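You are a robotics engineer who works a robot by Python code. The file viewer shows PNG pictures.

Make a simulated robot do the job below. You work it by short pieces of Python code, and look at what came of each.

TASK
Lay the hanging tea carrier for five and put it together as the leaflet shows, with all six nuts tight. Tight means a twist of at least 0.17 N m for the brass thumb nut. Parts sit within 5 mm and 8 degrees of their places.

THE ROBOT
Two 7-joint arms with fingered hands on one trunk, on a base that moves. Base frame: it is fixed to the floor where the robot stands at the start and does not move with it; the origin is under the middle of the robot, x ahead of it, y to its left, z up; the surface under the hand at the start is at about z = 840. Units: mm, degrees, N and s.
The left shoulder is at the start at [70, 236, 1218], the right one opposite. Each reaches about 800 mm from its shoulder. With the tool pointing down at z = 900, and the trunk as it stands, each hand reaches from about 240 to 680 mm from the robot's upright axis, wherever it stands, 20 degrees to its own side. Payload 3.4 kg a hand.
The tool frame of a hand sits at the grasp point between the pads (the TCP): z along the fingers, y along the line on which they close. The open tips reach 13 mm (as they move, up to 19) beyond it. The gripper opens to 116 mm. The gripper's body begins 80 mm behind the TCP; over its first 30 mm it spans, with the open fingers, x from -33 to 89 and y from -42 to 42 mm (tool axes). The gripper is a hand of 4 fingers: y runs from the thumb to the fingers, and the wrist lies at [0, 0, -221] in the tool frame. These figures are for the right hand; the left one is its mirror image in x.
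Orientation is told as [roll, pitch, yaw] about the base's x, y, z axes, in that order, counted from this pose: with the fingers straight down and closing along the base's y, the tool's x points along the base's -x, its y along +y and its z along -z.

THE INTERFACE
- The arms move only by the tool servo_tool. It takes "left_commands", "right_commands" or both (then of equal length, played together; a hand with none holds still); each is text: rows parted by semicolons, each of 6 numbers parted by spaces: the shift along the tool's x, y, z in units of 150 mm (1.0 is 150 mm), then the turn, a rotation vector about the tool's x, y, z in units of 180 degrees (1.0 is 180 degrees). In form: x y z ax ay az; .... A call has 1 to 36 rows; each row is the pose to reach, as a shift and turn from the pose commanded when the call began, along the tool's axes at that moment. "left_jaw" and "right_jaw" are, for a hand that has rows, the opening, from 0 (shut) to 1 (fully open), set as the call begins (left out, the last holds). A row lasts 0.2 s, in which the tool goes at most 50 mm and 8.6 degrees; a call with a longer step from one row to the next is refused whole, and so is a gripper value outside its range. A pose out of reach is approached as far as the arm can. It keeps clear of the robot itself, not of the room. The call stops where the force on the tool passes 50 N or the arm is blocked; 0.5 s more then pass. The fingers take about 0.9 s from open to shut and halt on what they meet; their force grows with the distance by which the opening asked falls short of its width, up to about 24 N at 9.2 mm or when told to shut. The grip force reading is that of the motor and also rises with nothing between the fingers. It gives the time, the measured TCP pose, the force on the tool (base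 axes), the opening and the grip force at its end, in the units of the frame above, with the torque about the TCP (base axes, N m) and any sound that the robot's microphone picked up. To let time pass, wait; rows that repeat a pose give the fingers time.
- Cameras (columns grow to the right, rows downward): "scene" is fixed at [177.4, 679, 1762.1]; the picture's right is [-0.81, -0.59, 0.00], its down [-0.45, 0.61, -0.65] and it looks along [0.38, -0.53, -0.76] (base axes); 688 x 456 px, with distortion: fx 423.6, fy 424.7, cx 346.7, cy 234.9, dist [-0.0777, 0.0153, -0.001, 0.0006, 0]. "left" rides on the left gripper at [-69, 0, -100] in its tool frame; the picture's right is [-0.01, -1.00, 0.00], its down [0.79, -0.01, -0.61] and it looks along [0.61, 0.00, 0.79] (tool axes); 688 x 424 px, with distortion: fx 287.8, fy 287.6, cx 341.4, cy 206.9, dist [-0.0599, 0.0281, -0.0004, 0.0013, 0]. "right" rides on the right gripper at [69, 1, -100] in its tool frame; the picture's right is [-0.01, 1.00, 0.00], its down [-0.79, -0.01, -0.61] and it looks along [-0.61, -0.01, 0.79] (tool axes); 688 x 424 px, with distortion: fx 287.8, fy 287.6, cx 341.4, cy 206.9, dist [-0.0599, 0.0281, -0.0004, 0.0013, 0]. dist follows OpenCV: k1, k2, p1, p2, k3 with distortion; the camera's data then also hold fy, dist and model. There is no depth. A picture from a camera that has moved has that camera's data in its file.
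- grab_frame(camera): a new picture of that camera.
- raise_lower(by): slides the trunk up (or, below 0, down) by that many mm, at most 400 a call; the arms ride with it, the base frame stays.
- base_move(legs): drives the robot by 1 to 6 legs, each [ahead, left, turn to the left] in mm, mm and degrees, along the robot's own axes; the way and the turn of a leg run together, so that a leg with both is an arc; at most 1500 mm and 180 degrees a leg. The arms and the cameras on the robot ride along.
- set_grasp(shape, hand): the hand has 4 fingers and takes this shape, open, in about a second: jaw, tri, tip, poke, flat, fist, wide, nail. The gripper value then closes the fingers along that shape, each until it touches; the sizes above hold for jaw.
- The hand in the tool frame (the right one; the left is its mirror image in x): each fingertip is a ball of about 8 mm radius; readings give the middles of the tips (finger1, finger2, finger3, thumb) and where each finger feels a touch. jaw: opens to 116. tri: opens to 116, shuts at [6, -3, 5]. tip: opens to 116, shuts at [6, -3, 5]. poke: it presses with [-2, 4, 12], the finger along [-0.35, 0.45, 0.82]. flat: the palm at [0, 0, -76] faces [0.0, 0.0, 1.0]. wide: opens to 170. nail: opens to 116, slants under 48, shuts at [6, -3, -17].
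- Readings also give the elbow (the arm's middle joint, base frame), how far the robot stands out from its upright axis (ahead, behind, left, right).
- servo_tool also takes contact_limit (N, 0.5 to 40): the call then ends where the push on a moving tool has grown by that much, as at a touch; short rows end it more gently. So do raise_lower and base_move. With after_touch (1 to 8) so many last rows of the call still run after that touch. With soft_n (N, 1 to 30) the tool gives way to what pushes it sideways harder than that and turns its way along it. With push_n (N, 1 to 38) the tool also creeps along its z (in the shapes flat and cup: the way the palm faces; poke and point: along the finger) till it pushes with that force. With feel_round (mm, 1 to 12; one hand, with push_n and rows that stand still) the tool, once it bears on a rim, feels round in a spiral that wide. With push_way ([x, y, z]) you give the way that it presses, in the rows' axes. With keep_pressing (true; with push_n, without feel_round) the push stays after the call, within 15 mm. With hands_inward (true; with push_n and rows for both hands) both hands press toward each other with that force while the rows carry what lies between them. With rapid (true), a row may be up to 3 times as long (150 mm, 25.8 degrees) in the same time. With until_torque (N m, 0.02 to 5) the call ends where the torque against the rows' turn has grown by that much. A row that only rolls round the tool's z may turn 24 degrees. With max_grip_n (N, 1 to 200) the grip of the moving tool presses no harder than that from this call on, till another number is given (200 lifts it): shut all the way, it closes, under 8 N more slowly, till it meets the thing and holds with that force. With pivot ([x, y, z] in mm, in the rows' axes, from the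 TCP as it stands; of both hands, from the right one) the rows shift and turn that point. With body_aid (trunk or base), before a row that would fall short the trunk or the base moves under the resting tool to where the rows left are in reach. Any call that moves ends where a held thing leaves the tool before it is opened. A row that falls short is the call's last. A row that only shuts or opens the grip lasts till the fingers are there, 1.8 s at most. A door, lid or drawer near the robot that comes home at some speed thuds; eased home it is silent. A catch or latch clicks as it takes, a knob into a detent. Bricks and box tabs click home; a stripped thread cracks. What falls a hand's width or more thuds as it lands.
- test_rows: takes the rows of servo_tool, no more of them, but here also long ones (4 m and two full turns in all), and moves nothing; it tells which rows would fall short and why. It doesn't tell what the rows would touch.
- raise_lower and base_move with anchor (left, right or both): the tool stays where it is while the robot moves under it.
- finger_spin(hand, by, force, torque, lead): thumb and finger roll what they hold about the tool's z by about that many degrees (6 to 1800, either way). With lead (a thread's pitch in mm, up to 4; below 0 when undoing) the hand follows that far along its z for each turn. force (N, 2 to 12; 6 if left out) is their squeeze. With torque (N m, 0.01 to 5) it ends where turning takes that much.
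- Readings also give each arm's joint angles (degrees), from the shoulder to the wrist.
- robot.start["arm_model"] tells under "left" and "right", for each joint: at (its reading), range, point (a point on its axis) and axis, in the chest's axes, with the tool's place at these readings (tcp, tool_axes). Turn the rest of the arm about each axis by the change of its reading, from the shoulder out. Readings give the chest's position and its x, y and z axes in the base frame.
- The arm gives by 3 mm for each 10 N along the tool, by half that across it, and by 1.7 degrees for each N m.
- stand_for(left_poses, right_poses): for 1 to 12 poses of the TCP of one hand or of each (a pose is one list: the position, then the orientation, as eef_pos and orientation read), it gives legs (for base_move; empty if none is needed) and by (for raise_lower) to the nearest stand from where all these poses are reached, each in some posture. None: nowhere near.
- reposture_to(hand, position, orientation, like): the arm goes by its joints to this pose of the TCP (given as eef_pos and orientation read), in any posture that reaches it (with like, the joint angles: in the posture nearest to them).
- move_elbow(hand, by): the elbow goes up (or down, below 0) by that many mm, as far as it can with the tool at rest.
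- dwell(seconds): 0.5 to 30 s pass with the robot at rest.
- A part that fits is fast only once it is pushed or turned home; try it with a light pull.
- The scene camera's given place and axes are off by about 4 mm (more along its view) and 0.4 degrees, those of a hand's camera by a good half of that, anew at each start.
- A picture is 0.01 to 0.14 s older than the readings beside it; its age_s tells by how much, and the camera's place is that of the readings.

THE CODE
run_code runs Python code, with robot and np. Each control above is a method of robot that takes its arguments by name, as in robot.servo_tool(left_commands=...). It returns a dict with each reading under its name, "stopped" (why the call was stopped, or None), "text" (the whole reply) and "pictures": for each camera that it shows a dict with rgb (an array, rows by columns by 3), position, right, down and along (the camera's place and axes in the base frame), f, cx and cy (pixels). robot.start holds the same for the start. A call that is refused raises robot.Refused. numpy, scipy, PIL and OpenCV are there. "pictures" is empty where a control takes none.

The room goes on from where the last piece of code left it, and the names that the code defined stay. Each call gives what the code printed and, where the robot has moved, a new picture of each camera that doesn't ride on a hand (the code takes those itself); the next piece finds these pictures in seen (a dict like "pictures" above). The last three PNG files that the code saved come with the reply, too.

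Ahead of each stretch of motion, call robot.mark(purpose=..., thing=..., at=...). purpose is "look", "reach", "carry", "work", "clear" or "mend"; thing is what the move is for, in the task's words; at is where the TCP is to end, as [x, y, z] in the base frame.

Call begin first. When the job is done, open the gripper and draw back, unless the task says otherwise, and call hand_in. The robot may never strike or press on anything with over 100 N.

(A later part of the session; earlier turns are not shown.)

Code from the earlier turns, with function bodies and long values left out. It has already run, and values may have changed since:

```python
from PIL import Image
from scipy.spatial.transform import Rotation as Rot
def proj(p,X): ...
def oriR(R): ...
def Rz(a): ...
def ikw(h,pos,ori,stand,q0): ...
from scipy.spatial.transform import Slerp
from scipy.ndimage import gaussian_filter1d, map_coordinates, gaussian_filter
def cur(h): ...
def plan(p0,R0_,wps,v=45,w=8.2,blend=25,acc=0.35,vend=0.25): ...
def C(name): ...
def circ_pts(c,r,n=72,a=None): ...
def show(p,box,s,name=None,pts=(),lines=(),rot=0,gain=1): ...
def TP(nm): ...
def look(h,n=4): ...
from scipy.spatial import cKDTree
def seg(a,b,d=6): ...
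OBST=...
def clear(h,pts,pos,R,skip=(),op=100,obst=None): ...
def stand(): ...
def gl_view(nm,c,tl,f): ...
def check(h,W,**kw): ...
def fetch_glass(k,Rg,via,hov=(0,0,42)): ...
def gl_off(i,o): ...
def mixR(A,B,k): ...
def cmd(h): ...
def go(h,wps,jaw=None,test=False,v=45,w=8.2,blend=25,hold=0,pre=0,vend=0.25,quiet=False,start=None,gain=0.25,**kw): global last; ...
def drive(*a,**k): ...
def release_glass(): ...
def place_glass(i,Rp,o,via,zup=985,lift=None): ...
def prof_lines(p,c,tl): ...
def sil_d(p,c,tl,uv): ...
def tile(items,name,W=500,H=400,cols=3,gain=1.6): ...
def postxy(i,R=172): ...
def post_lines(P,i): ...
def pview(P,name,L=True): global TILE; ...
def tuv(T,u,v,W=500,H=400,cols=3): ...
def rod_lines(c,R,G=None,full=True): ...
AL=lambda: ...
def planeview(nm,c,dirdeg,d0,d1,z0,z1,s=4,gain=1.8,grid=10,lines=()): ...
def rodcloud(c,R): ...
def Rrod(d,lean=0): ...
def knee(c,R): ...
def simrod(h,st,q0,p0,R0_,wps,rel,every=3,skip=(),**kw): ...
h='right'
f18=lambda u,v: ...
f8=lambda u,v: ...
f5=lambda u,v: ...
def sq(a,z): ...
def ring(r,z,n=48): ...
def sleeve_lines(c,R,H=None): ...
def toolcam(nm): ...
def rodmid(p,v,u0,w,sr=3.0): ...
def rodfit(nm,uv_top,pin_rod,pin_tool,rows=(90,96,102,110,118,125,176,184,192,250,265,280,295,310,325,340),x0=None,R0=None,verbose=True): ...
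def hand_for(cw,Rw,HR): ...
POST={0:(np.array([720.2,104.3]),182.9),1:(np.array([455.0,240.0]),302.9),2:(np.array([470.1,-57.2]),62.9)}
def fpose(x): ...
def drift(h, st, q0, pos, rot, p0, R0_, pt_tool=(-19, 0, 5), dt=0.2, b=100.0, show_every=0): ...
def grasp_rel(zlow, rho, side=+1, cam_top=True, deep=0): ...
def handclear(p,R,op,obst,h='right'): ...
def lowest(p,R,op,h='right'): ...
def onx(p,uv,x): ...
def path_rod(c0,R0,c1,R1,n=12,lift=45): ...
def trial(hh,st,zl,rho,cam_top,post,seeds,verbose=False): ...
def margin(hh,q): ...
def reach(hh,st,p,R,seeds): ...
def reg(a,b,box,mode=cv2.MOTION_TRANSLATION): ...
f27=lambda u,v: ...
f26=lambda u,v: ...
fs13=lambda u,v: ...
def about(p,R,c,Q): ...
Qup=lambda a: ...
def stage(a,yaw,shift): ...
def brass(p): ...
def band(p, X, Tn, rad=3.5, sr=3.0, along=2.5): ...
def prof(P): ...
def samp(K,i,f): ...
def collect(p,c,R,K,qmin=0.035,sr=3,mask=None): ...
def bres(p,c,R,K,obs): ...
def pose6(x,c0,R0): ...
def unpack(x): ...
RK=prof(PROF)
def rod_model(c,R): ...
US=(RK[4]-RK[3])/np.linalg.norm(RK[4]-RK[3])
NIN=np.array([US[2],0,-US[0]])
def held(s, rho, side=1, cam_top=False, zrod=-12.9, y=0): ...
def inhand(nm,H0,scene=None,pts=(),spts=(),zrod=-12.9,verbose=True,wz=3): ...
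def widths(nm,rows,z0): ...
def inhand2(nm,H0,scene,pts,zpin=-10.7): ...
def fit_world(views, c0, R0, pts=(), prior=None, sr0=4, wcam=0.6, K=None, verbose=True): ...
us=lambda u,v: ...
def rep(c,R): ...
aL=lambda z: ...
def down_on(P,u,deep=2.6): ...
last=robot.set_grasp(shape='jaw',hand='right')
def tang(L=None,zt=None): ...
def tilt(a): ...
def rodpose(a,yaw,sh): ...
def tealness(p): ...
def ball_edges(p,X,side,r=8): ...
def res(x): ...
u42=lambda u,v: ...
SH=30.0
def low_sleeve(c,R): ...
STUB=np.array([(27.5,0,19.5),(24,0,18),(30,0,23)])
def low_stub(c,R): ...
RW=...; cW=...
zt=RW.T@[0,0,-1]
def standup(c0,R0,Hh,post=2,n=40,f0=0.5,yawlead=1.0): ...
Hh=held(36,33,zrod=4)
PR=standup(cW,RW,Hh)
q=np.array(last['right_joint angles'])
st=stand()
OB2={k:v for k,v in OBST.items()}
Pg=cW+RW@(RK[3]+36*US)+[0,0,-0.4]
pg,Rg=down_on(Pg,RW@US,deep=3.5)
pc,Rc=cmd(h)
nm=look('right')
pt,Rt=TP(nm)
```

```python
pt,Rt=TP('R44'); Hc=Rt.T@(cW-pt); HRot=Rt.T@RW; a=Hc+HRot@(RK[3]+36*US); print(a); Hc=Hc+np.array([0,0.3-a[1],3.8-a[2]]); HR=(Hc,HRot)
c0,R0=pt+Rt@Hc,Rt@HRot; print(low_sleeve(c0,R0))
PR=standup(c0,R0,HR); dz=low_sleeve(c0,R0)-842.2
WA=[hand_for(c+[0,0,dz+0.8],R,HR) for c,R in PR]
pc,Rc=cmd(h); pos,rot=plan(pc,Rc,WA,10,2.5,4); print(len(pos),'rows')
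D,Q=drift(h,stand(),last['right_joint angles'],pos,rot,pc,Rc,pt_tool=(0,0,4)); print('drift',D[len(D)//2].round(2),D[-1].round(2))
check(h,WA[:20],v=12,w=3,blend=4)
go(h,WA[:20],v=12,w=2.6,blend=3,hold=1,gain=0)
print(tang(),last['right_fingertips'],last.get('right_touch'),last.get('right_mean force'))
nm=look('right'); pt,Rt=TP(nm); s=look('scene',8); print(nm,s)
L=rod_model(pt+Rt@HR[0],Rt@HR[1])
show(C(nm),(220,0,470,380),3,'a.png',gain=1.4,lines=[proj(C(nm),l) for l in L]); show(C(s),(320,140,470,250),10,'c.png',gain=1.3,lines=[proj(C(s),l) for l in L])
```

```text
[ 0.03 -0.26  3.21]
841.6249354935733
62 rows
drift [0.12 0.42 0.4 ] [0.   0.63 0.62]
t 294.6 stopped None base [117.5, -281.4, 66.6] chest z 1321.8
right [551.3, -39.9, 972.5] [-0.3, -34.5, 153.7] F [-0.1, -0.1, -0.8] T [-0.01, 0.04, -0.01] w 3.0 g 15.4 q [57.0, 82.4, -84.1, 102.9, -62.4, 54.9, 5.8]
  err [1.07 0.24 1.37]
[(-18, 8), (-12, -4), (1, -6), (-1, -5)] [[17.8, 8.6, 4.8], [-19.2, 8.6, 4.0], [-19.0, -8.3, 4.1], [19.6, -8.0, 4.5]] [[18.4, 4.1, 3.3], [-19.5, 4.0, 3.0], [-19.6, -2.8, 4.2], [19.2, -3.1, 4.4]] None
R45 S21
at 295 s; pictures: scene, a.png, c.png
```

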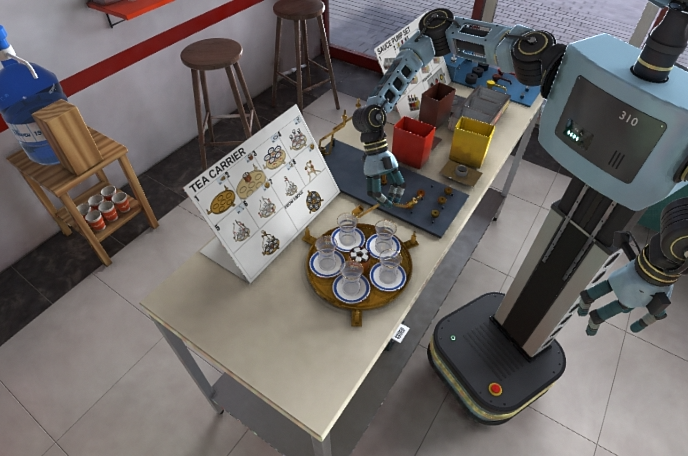

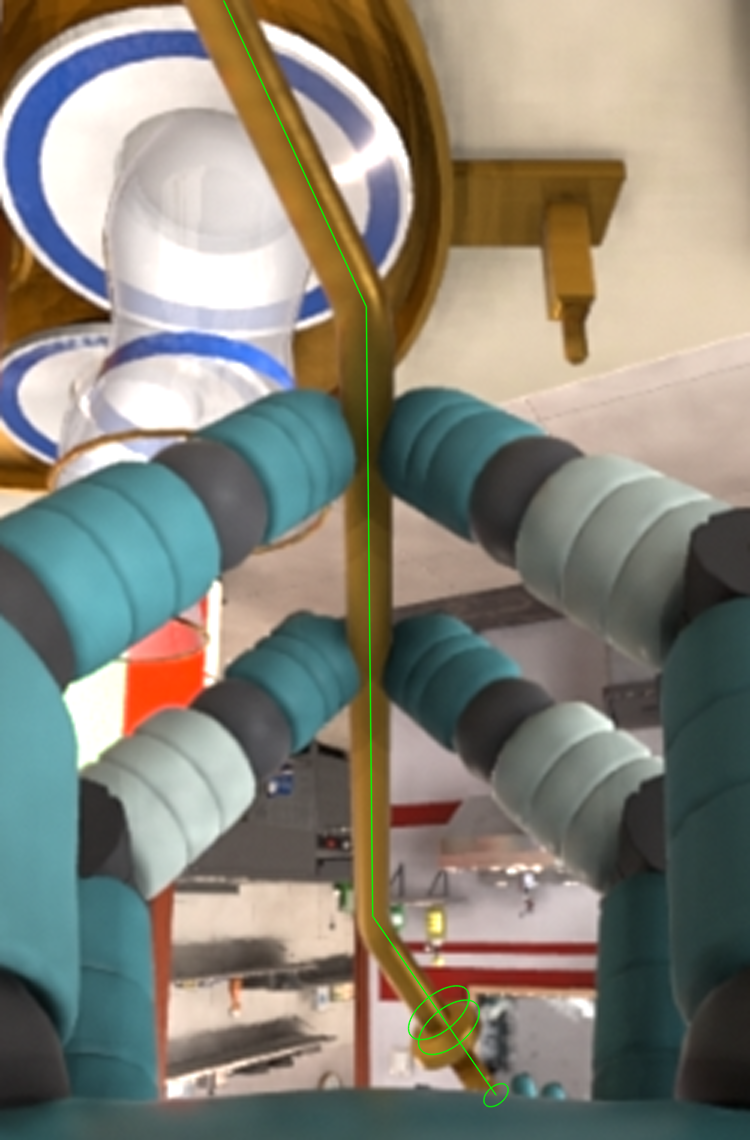

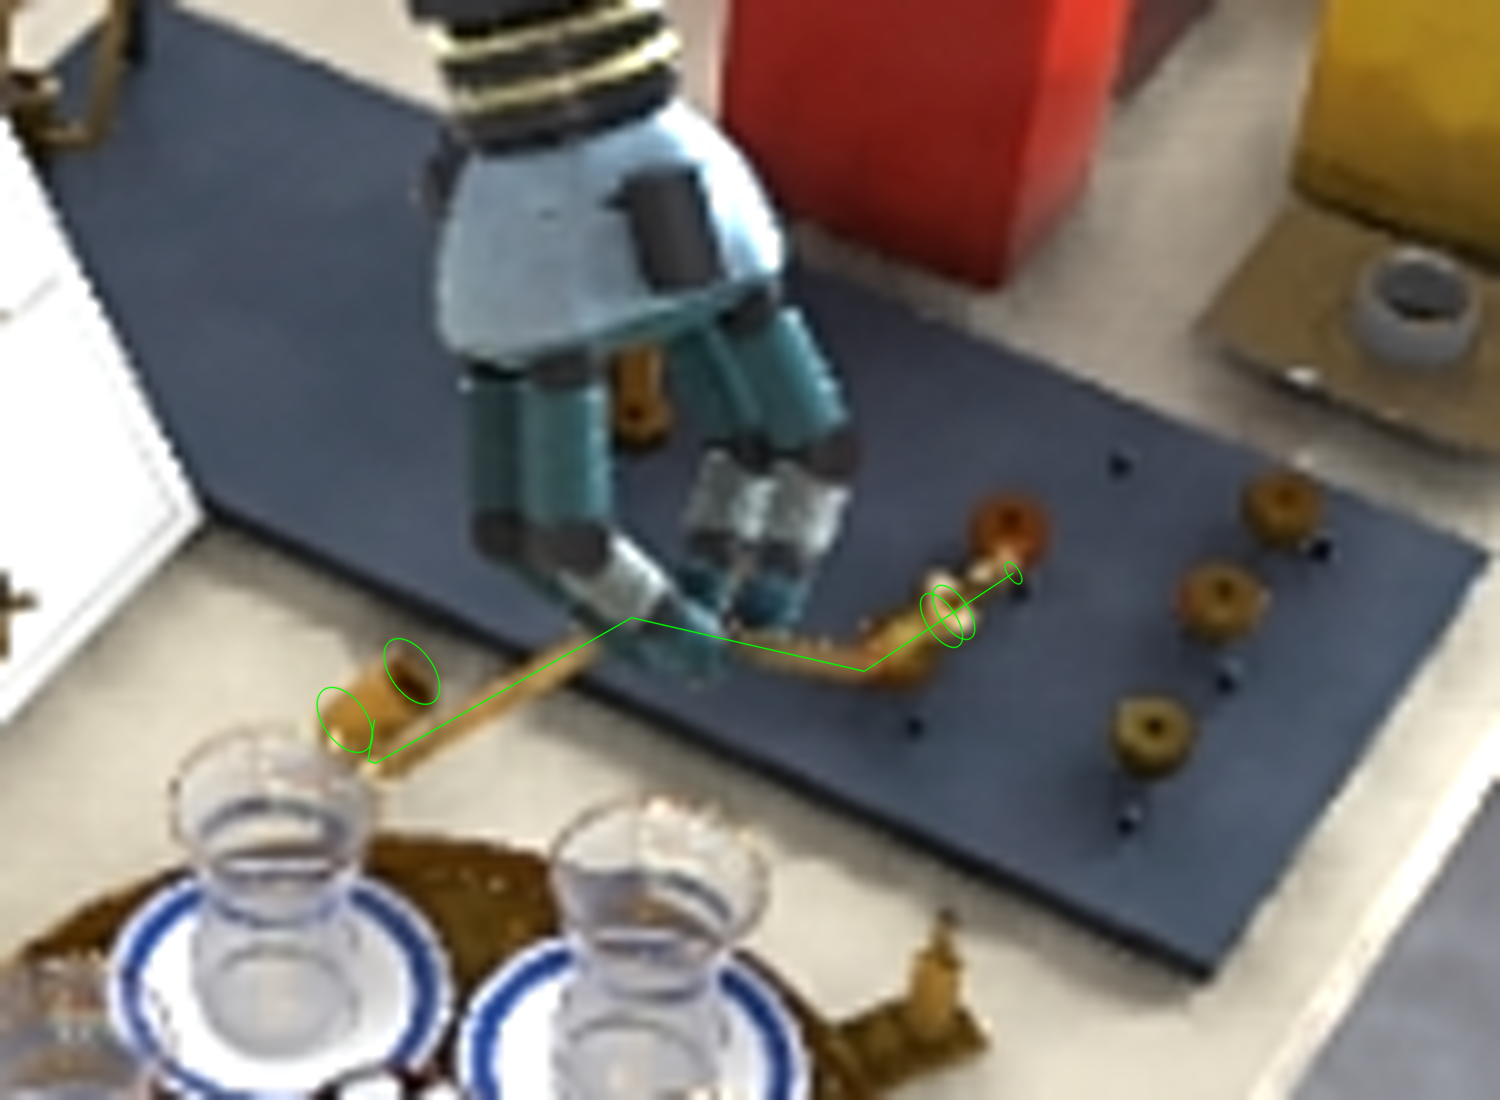

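```python
import inspect
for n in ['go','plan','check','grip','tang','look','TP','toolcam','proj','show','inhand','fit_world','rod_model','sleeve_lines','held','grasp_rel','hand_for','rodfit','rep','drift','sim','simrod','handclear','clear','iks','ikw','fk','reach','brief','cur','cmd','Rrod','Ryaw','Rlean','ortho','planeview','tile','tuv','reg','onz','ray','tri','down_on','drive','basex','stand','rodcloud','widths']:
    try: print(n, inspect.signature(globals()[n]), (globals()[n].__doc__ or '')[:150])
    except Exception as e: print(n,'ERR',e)
print(len(WA),len(PR))
for i in range(19,len(WA)): print(i,np.round(WA[i][0],1),np.round(oriR(WA[i][1]),1) if False else '',np.round(PR[i][0],1) if i<len(PR) else '')
print(HR)
```

```text
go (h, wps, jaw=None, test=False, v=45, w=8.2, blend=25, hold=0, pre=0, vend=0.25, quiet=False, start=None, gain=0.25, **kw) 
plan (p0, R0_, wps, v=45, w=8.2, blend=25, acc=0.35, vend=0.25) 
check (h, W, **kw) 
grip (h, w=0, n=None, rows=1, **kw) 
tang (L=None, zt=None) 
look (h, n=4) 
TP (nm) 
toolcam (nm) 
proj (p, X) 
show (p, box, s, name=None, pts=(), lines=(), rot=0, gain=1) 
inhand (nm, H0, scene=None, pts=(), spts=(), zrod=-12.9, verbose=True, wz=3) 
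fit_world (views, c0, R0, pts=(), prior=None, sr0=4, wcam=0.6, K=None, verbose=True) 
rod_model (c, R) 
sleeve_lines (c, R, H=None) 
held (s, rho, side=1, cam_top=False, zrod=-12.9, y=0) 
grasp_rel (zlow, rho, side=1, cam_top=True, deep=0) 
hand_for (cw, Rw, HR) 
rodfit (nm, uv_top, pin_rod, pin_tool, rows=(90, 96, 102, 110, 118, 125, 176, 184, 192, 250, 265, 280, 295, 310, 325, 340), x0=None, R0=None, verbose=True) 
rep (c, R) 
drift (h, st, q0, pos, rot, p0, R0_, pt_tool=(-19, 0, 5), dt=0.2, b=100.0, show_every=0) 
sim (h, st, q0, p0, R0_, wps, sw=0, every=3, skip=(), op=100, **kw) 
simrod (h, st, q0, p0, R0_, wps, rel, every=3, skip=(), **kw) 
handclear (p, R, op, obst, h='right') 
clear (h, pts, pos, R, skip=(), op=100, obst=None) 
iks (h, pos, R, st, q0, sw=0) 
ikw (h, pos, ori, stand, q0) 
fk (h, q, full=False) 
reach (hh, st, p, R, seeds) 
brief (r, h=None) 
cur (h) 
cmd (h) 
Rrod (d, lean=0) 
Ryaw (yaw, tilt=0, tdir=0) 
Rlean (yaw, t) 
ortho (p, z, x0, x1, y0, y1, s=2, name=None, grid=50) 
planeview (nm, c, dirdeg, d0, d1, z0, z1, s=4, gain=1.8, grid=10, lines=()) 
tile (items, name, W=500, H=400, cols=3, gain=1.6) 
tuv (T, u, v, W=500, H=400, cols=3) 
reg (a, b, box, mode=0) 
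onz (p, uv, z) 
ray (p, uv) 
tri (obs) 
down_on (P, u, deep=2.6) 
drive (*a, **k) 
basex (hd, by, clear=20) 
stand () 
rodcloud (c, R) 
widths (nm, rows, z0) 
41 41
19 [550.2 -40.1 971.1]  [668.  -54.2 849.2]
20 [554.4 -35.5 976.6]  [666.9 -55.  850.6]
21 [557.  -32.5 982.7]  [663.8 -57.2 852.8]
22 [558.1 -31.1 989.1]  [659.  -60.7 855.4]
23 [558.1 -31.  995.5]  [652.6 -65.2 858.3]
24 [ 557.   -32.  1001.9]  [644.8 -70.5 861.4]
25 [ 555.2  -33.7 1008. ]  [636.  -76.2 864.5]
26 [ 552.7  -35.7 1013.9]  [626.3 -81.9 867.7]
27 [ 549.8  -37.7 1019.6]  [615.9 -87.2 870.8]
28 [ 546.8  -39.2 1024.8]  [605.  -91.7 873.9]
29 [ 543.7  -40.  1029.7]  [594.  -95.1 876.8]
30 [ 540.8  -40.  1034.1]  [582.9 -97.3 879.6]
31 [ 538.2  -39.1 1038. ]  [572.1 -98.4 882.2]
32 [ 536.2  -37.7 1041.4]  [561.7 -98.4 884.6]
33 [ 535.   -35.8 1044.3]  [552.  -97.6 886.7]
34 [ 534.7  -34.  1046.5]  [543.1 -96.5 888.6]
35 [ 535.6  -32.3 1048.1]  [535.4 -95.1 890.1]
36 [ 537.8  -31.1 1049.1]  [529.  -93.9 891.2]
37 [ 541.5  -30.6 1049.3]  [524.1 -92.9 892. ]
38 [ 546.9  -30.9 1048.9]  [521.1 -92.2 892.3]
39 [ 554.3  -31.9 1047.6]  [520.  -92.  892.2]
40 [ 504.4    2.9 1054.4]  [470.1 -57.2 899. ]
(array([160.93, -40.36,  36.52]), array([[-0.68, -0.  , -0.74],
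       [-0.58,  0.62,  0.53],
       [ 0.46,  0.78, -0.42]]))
at 295 s; pictures: none, as the robot has not moved
```

```python
h='right'
print(tang())
robot.mark(purpose='carry',thing='carrier arm to the tray post',at=[504.4,2.9,1054.4])
W=WA[20:]
r=go(h,W[:10],v=12,w=2.6,blend=3,gain=0,test=True)
print(r if r is None else str(r)[:300])
pl=plan(*cmd(h),W,v=12,w=2.6,blend=3)
print(len(pl[0]))
```

```text
[(-18, 8), (-12, -4), (1, -6), (-1, -5)]
16 rows every row is in reach
right fingertips at the last pose, as now bent (base frame): [[539.0, -55.0, 1016.0], [529.0, -32.0, 1044.0], [542.0, -22.0, 1040.0], [552.0, -45.0, 1012.0]]
(array([[ 551.28,  -38.96,  972.51],
       [ 553.39,  -36.62,  975.27],
       [ 555.63,  -34.08,  979.55],
       [ 557.19,  -32.26,  984.04],
       [ 558.02,  -31.25,  988.64],
       [ 558.09,  -31.07,  993.27],
       [ 557.69,  -31.39,  997.87],
       [ 556.85,  -32.16, 1002.42],
       [ 55
33
at 295 s; pictures: scene
```

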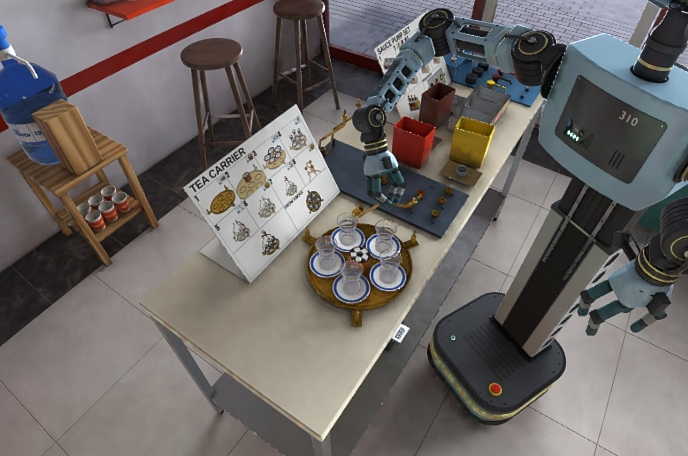

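```python
r=go(h,W,v=12,w=2.6,blend=3,gain=0)
print(tang())
nm=look('right'); ns=look('scene'); print(nm,ns)
print(cur(h))
show(C[nm],(0,0,688,424),2,'a.png',gain=1.3)
```

```text
t 301.7 stopped None base [117.5, -281.4, 66.6] chest z 1321.8
right [504.8, 2.1, 1056.5] [51.2, -47.7, 63.3] F [-0.3, 0.3, -1.1] T [0.01, -0.01, -0.01] w 2.9 g 15.0 q [52.6, 95.3, -88.7, 120.6, -5.6, 23.5, 11.2]
  err [ 0.4  -0.79  2.12]
[(-6, -4), (-7, 0), (-18, 14), (0, -8)]
R46 S22
(array([ 504.8,    2.1, 1056.5]), array([[-0.3 , -0.82, -0.49],
       [-0.6 , -0.23,  0.76],
       [-0.74,  0.52, -0.42]]))
Traceback (most recent call last):
  File "code145", line 5, in <module>
    show(C[nm],(0,0,688,424),2,'a.png',gain=1.3)
         ~^^^^
TypeError: 'function' object is not subscriptable
at 302 s; pictures: scene
```

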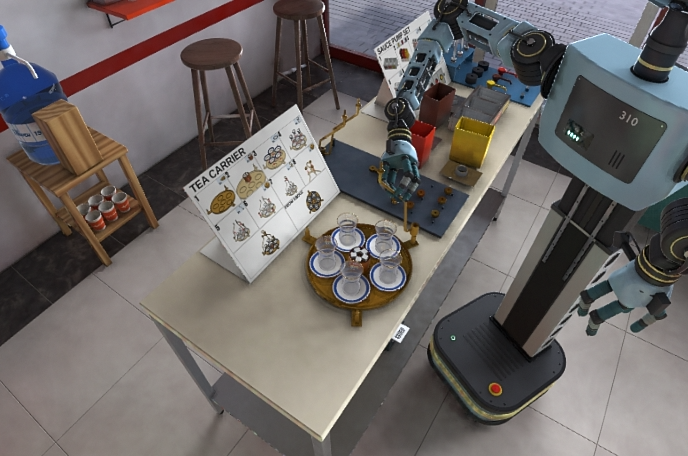

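```python
p,R=cur(h)
def rodworld(HR,p,R): return p+R@HR[0], R@HR[1]
cw,Rw=rodworld(HR,*TP('R46')) if len(TP('R46'))==2 else None
print(cw,np.round(Rw,3))
M=rod_model(cw,Rw); print(type(M), [np.shape(m) for m in M] if isinstance(M,(list,tuple)) else M.shape)
SL=sleeve_lines(cw,Rw); print(type(SL),len(SL))
show(C('R46'),(0,0,688,424),2,'a.png',gain=1.3,lines=[M] if not isinstance(M,(list,tuple)) else M)
show(C('S22'),(350,130,450,260),10,'b.png',gain=1.5)
show(C('S22'),(350,130,450,260),10,'c.png',gain=1.5,lines=([M] if not isinstance(M,(list,tuple)) else list(M))+list(SL))
```

```text
[470.62 -57.56 901.35] [[ 0.45 -0.89 -0.  ]
 [ 0.89  0.45 -0.  ]
 [ 0.01 -0.    1.  ]]
<class 'list'> [(49, 3), (49, 3), (6, 3), (49, 3), (49, 3), (49, 3)]
<class 'list'> 5
Traceback (most recent call last):
  File "code146", line 7, in <module>
    show(C('R46'),(0,0,688,424),2,'a.png',gain=1.3,lines=[M] if not isinstance(M,(list,tuple)) else M)
    ~~~~^^^^^^^^^^^^^^^^^^^^^^^^^^^^^^^^^^^^^^^^^^^^^^^^^^^^^^^^^^^^^^^^^^^^^^^^^^^^^^^^^^^^^^^^^^^^^^
  File "code10", line 59, in show
    cv2.polylines(im,[np.round(np.clip(f(L),-1e4,1e4)*16).astype(np.int32)],False,(0,255,0),1,cv2.LINE_AA,4)
                                       ~^^^
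  File "code10", line 57, in <lambda>
    f=lambda u:((np.asarray(u)-[x0,y0]+0.5)*s-0.5)
                 ~~~~~~~~~~~~~^~~~~~~~
ValueError: operands could not be broadcast together with shapes (49,3) (2,)
at 302 s; pictures: none, as the robot has not moved
```

```python
def ov(nm,L,box,s,fn,gain=1.4,pts=()):
    p=C(nm); show(p,box,s,fn,gain=gain,lines=[proj(p,np.asarray(l)) for l in L],pts=pts)
ov('R46',M,(0,0,688,424),2,'a.png')
show(C('S22'),(350,130,450,260),8,'b.png',gain=1.5)
ov('S22',list(M)+list(SL),(350,130,450,260),8,'c.png')
```

```text
at 302 s; pictures: a.png, b.png, c.png
```

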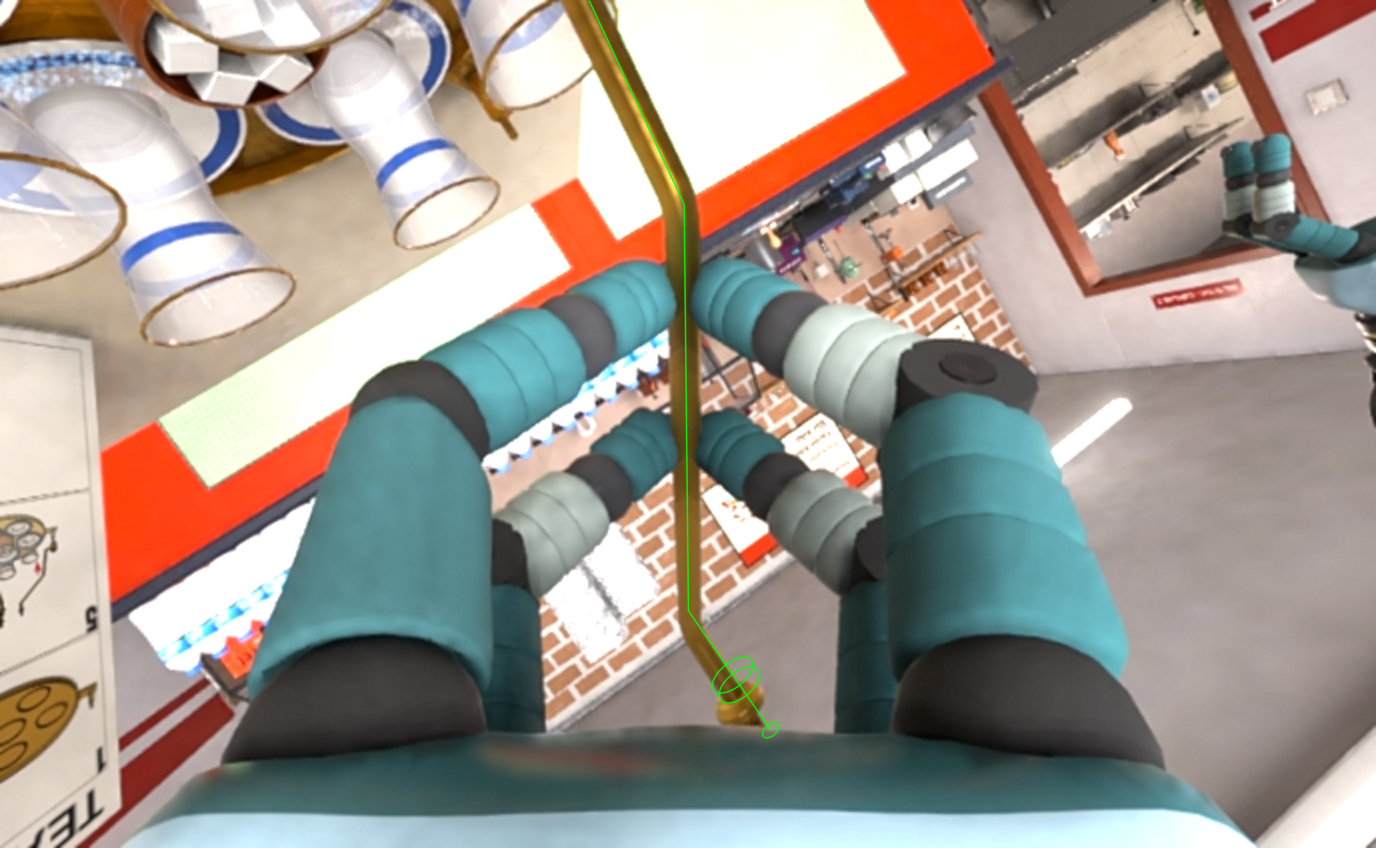

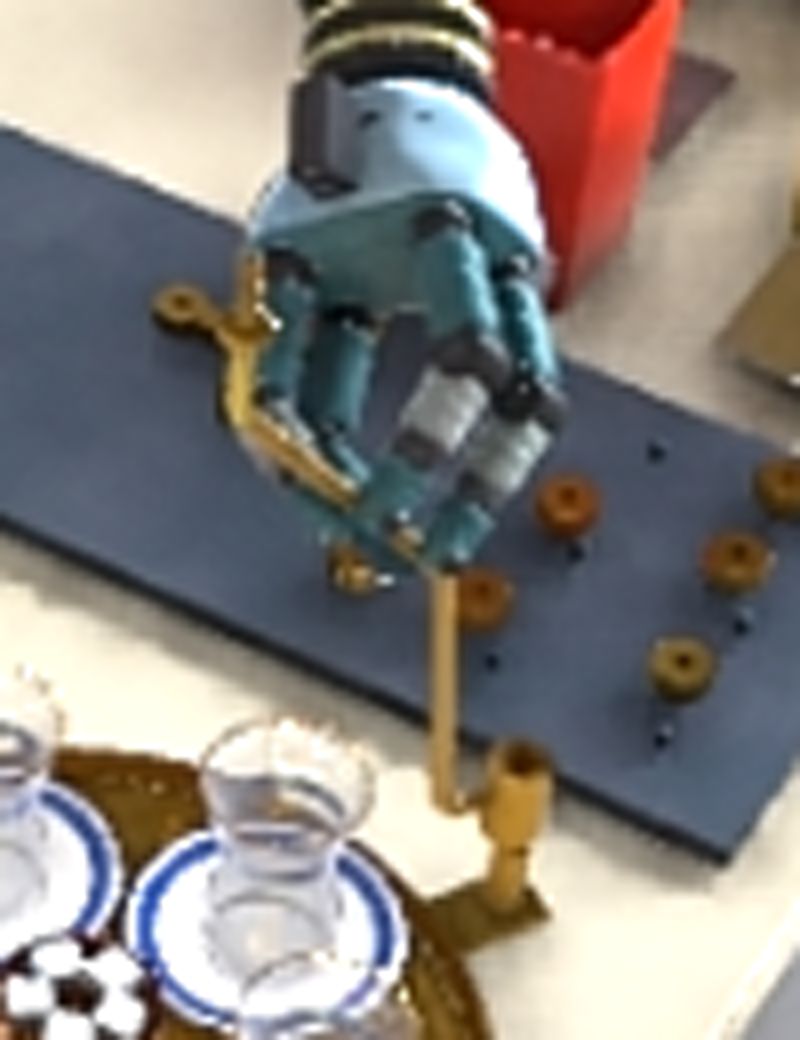

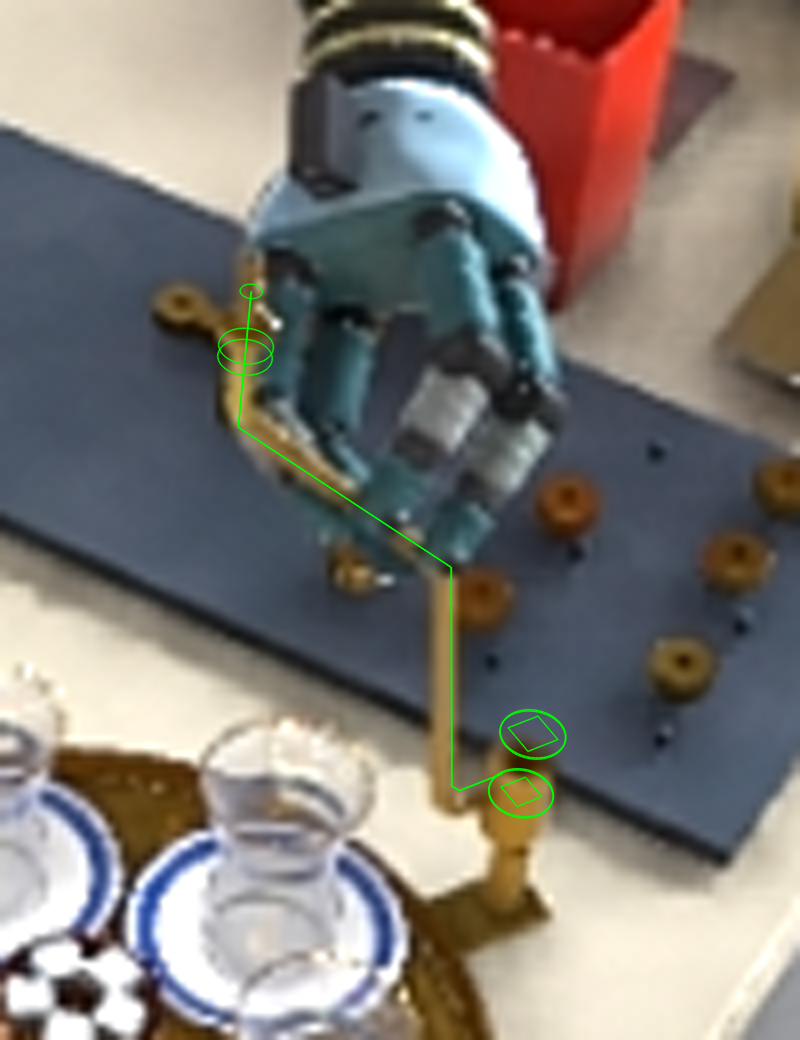

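```python
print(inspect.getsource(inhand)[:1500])
show(C('R46'),(320,280,420,380),9,'a.png',gain=1.5)
show(C('S22'),(400,205,430,255),20,'b.png',gain=1.4)
show(C('S22'),(368,150,398,195),20,'c.png',gain=1.4)
```

```text
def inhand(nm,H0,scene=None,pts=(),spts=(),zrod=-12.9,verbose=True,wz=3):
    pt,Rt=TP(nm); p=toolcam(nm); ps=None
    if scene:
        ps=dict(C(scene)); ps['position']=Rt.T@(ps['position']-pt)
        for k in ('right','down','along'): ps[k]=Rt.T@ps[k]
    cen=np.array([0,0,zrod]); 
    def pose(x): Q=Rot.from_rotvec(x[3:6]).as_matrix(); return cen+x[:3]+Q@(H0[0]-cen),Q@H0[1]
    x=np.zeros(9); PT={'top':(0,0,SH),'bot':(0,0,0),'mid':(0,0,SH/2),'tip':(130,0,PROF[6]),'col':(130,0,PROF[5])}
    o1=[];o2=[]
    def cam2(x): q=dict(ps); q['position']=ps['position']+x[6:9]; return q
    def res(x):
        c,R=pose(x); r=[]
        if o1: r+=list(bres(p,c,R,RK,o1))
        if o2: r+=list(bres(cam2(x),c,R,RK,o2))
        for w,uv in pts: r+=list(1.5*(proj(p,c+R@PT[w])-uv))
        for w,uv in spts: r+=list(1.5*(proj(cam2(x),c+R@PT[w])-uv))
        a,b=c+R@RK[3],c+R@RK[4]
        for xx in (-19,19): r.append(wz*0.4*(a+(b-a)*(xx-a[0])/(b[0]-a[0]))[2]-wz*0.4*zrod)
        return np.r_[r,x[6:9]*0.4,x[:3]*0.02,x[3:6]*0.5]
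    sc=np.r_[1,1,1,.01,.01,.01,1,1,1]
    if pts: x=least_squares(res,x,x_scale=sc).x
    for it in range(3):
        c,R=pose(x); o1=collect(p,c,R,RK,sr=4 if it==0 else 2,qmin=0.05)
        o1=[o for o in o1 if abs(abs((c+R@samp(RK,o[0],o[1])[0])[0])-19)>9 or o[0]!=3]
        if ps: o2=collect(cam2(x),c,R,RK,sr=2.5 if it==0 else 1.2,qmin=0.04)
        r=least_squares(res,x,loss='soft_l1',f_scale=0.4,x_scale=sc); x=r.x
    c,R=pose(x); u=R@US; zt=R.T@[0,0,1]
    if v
at 302 s; pictures: a.png, b.png, c.png
```

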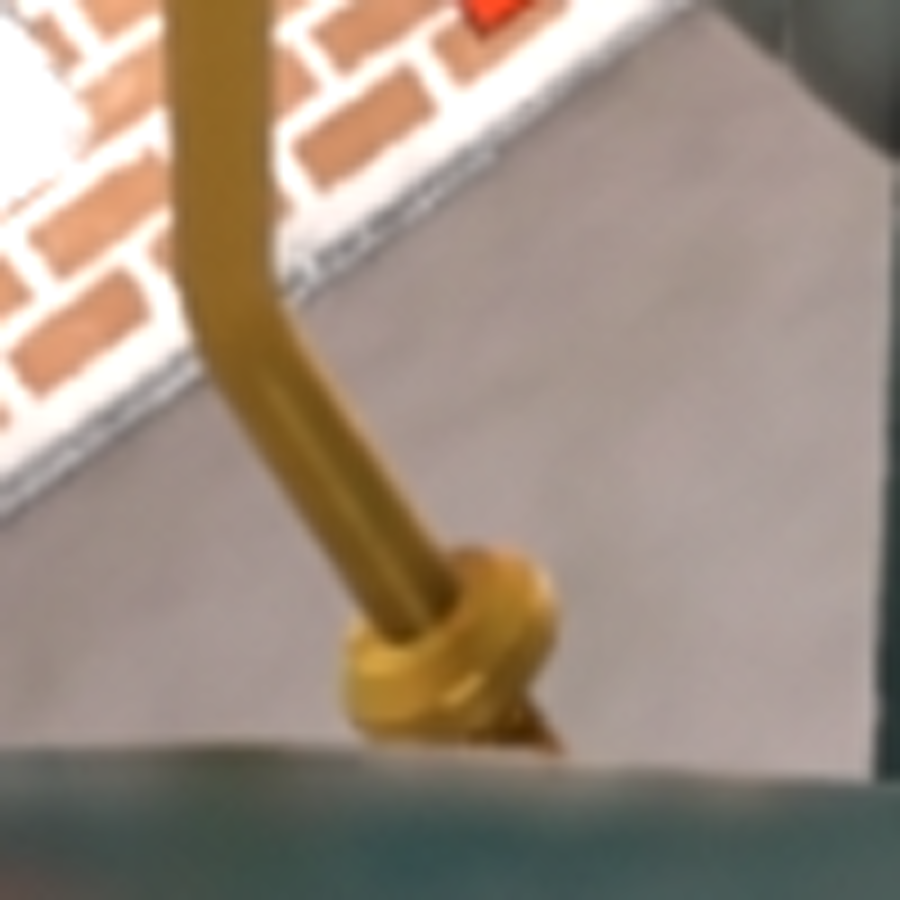

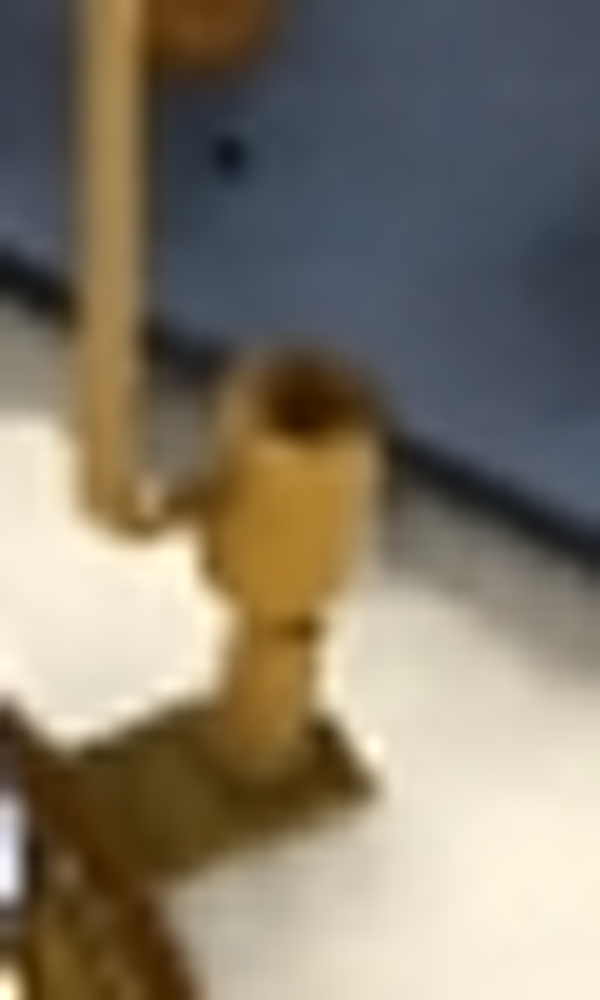

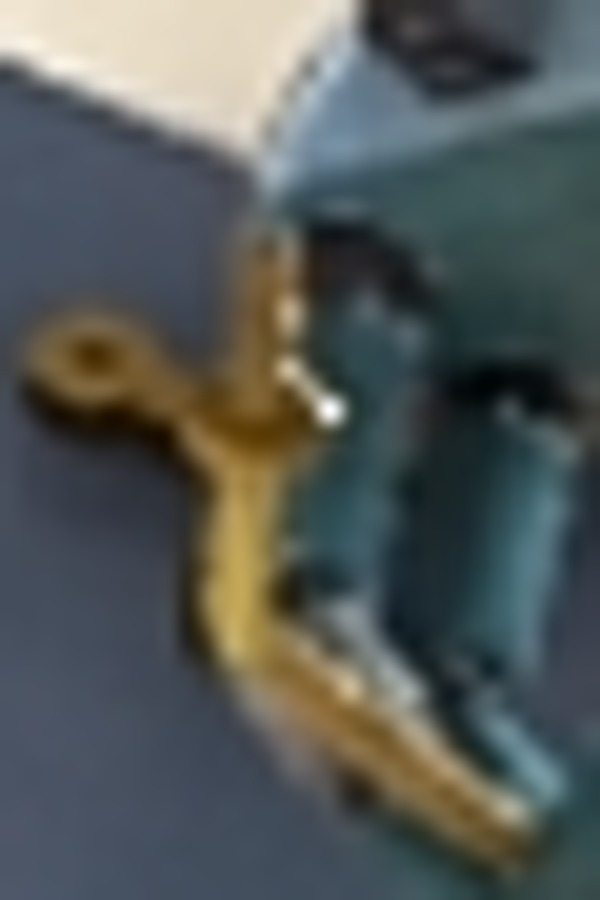

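```python
HR_old=HR
H1=inhand('R46',HR,'S22',pts=[('col',np.array([369.55,351.6]))],spts=[('top',np.array([414.55,224.5])),('tip',np.array([380.9,161.5]))],zrod=3.8)
cw,Rw=rodworld(H1,*TP('R46'))
M=rod_model(cw,Rw); SL=sleeve_lines(cw,Rw)
def postlines(i):
    (x,y),d=POST[i]; c=np.array([x,y,0.]); Q=Rz(d) if np.shape(Rz(d))==(3,3) else None
    L=[c+sq(4.5,875.5)@Q.T,c+sq(4.5,847)@Q.T,c+ring(3,891.2),c+ring(3,875.5)]
    return L
ov('R46',M,(240,0,440,400),4,'a.png')
ov('S22',list(M)+postlines(2),(370,150,435,255),12,'c.png')
```

```text
4 19 med 0.23 sleeve in tool [156.1 -41.6  47.9] rho 43.3 axis [-1.    0.02 -0.06] s 34.2 scene off [-0.   0.2 -1.1]
  world: sleeve bottom [467.5 -45.7 899.5] z_rod [ 0.04 -0.08  1.  ] dir 65.4
at 302 s; pictures: a.png, c.png
```

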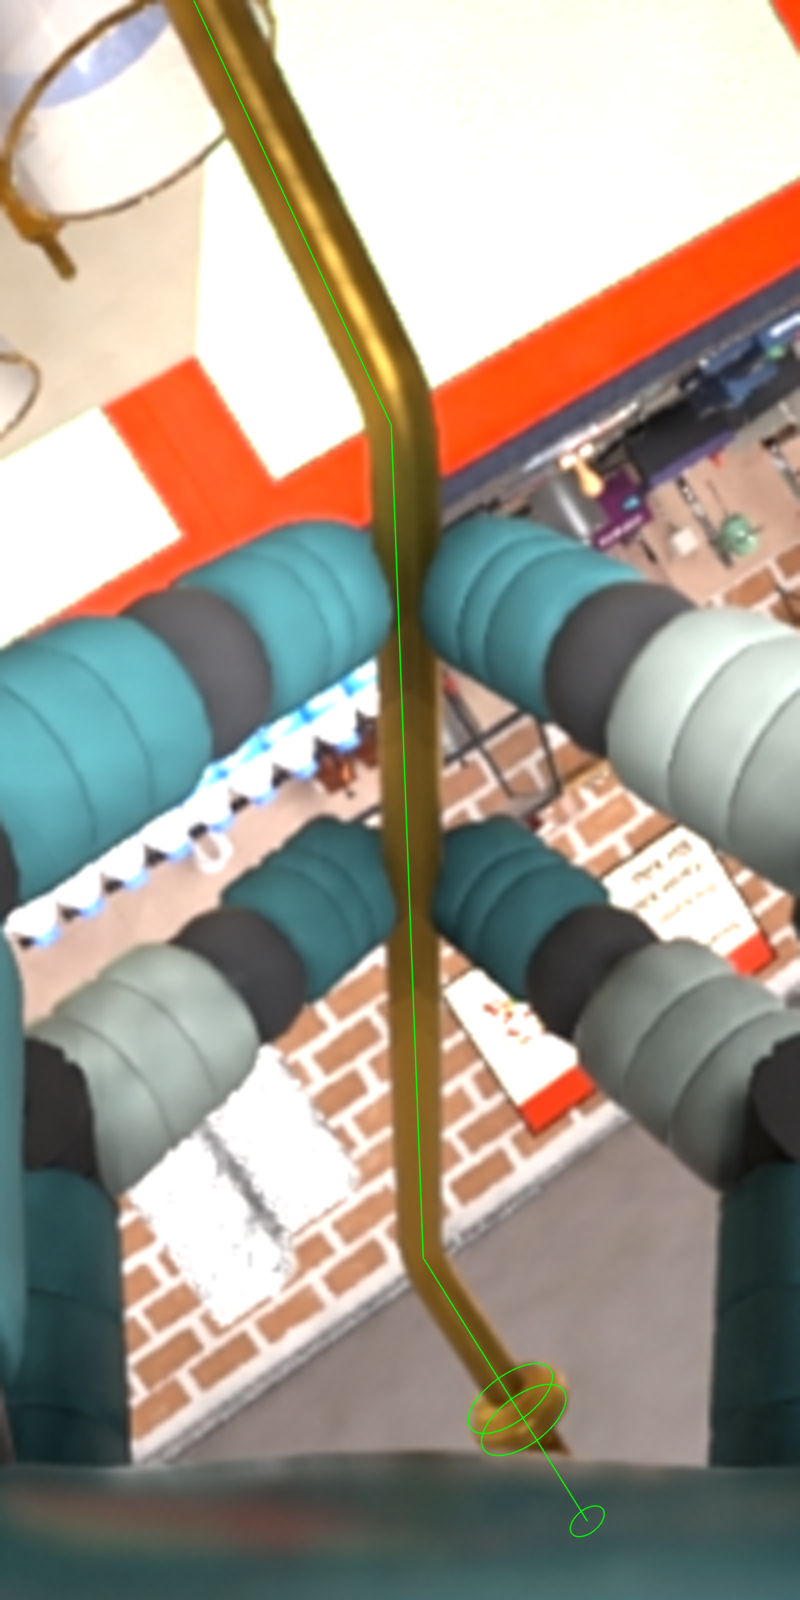

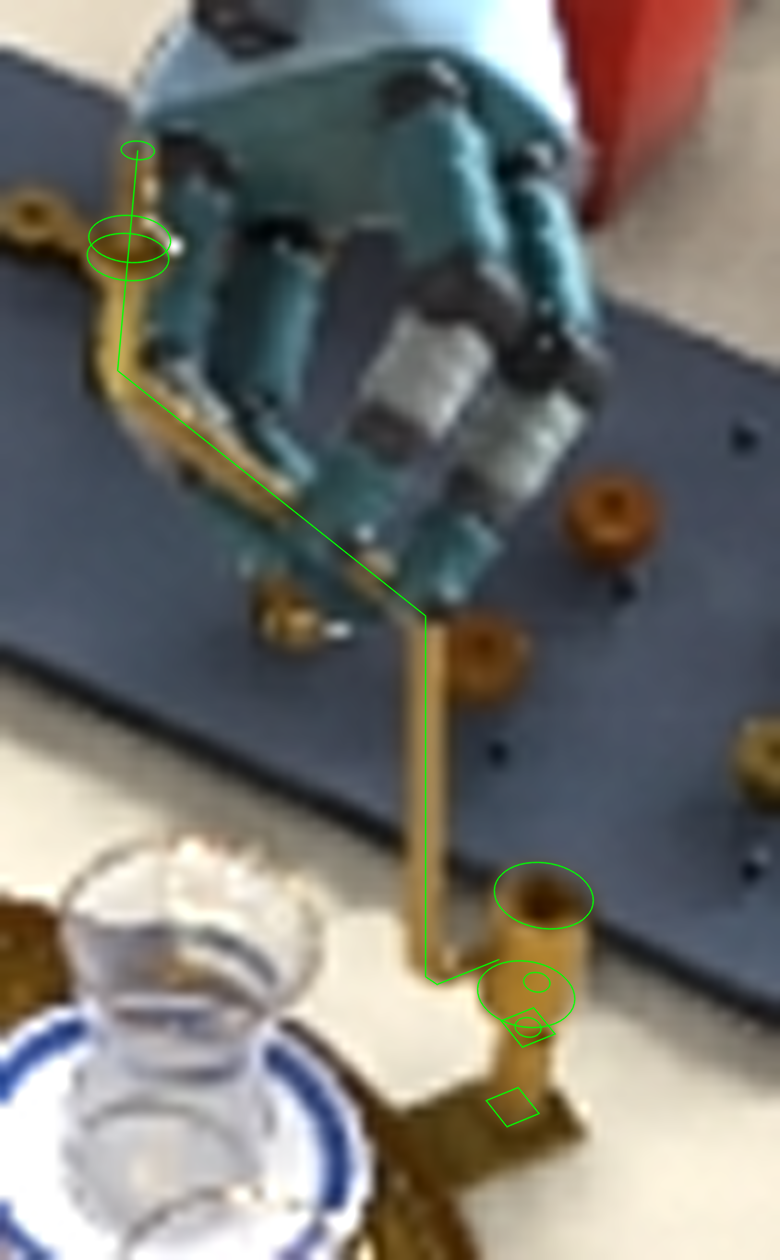

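```python
from scipy.ndimage import map_coordinates
print(RK)
def edges(p,c,R,seg,ts,sr=5,rad=3.45,K=None):
    K=RK if K is None else K
    im=p.get('flt',p['rgb']).astype(float); out=[]
    for t in ts:
        a,b=c+R@K[seg],c+R@K[seg+1]; X=a+(b-a)*t; u=proj(p,X); d=proj(p,X+(b-a)/np.linalg.norm(b-a)*0.5)-u; d/=np.linalg.norm(d); n=np.array([-d[1],d[0]])
        if not(6<u[0]<im.shape[1]-6 and 4<u[1]<im.shape[0]-4): continue
        side=np.cross(X-p['position'],b-a); side/=np.linalg.norm(side); hw=abs((proj(p,X+side*rad)-proj(p,X-side*rad))@n)/2
        s=np.arange(-hw-sr-3,hw+sr+3,0.1); P=np.zeros((len(s),3))
        for e in (-1,0,1):
            q=u[None]+s[:,None]*n+e*d
            P+=np.stack([map_coordinates(im[...,k],[q[:,1],q[:,0]],order=3,mode='nearest') for k in range(3)],1)/3
        g=np.linalg.norm(gaussian_filter1d(P,4,axis=0,order=1),axis=1)*10
        offs=np.arange(-sr,sr,0.1); sc=np.sqrt(np.interp(offs-hw,s,g)*np.interp(offs+hw,s,g)); o=offs[sc.argmax()]
        E=[]
        for sg in (-1,1):
            m=abs(s-(o+sg*hw))<1.3; E.append(s[m][g[m].argmax()])
        out.append((seg,t,u+n*E[0],u+n*E[1],(E[1]-E[0])/2/hw,sc.max()))
    return out
pt=toolcam('R46')
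E=edges(pt,*H1,2,np.linspace(0.55,0.93,14))+edges(pt,*H1,3,np.r_[0.04,0.06,0.08,0.25,0.28,0.31,np.linspace(0.55,0.93,12)])+edges(pt,*H1,4,np.linspace(0.12,0.38,6))
for e in E: print(e[0],round(e[1],2),e[2].round(1),e[3].round(1),round(e[4],3),round(e[5]))
show(C('R46'),(240,0,440,400),4,'a.png',pts=[e[2] for e in E]+[e[3] for e in E])
```

```text
[[ 10.     0.    15.  ]
 [ 27.     0.    15.  ]
 [ 30.73   0.    19.  ]
 [ 46.25   0.   127.23]
 [130.     0.   218.  ]
 [130.     0.   266.97]]
2 0.67 [304.2   5.7] [286.7  14.1] 0.989 94
2 0.7 [308.5  14.1] [290.9  22.5] 0.997 114
2 0.73 [312.4  22.7] [295.   30.9] 0.984 119
2 0.75 [316.5  31. ] [299.1  39.3] 0.992 132
2 0.78 [320.5  39.4] [303.3  47.6] 0.984 129
2 0.81 [324.6  47.6] [307.3  55.9] 0.987 132
2 0.84 [328.5  55.9] [311.3  64.2] 0.989 143
2 0.87 [332.3  64.2] [315.3  72.4] 0.982 131
2 0.9 [336.4  72.4] [319.4  80.5] 0.984 131
2 0.93 [340.3  80.5] [323.3  88.7] 0.982 135
3 0.04 [349.4 118.7] [331.8 119.4] 0.956 37
3 0.06 [348.8 125.2] [332.2 125.8] 0.918 26
3 0.08 [349.1 131.5] [332.1 132.1] 0.946 15
3 0.25 [348.6 179.6] [333.5 180.2] 0.933 22
3 0.28 [348.8 187.1] [333.6 187.7] 0.949 30
3 0.31 [349.2 194.5] [334.6 195. ] 0.927 51
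3 0.55 [349.5 245.4] [336.3 245.9] 0.949 60
3 0.58 [349.4 251.7] [334.7 252.3] 1.075 41
3 0.62 [349.5 257.9] [336.7 258.4] 0.952 59
3 0.65 [349.8 263.8] [336.8 264.3] 0.983 41
3 0.69 [350.1 269.5] [337.2 270. ] 0.992 56
3 0.72 [349.9 275.1] [337.5 275.5] 0.969 43
3 0.76 [350.1 280.4] [337.6 280.9] 0.992 58
3 0.79 [350.  285.6] [337.7 286.1] 0.992 44
3 0.83 [350.  290.7] [338.  291.2] 0.982 47
3 0.86 [350.  295.6] [338.5 296. ] 0.956 86
3 0.9 [350.5 300.3] [338.5 300.8] 1.013 60
3 0.93 [350.2 304.9] [338.5 305.4] 1.002 65
4 0.12 [353.9 319.8] [345.3 325.1] 0.882 28
4 0.17 [356.  323.3] [347.5 328.6] 0.883 28
4 0.22 [358.4 326.6] [349.7 332. ] 0.892 33
4 0.28 [360.8 329.9] [352.  335.4] 0.902 34
4 0.33 [362.9 333.4] [354.3 338.8] 0.894 36
4 0.38 [365.3 336.7] [356.5 342.2] 0.912 38
at 302 s; pictures: a.png
```

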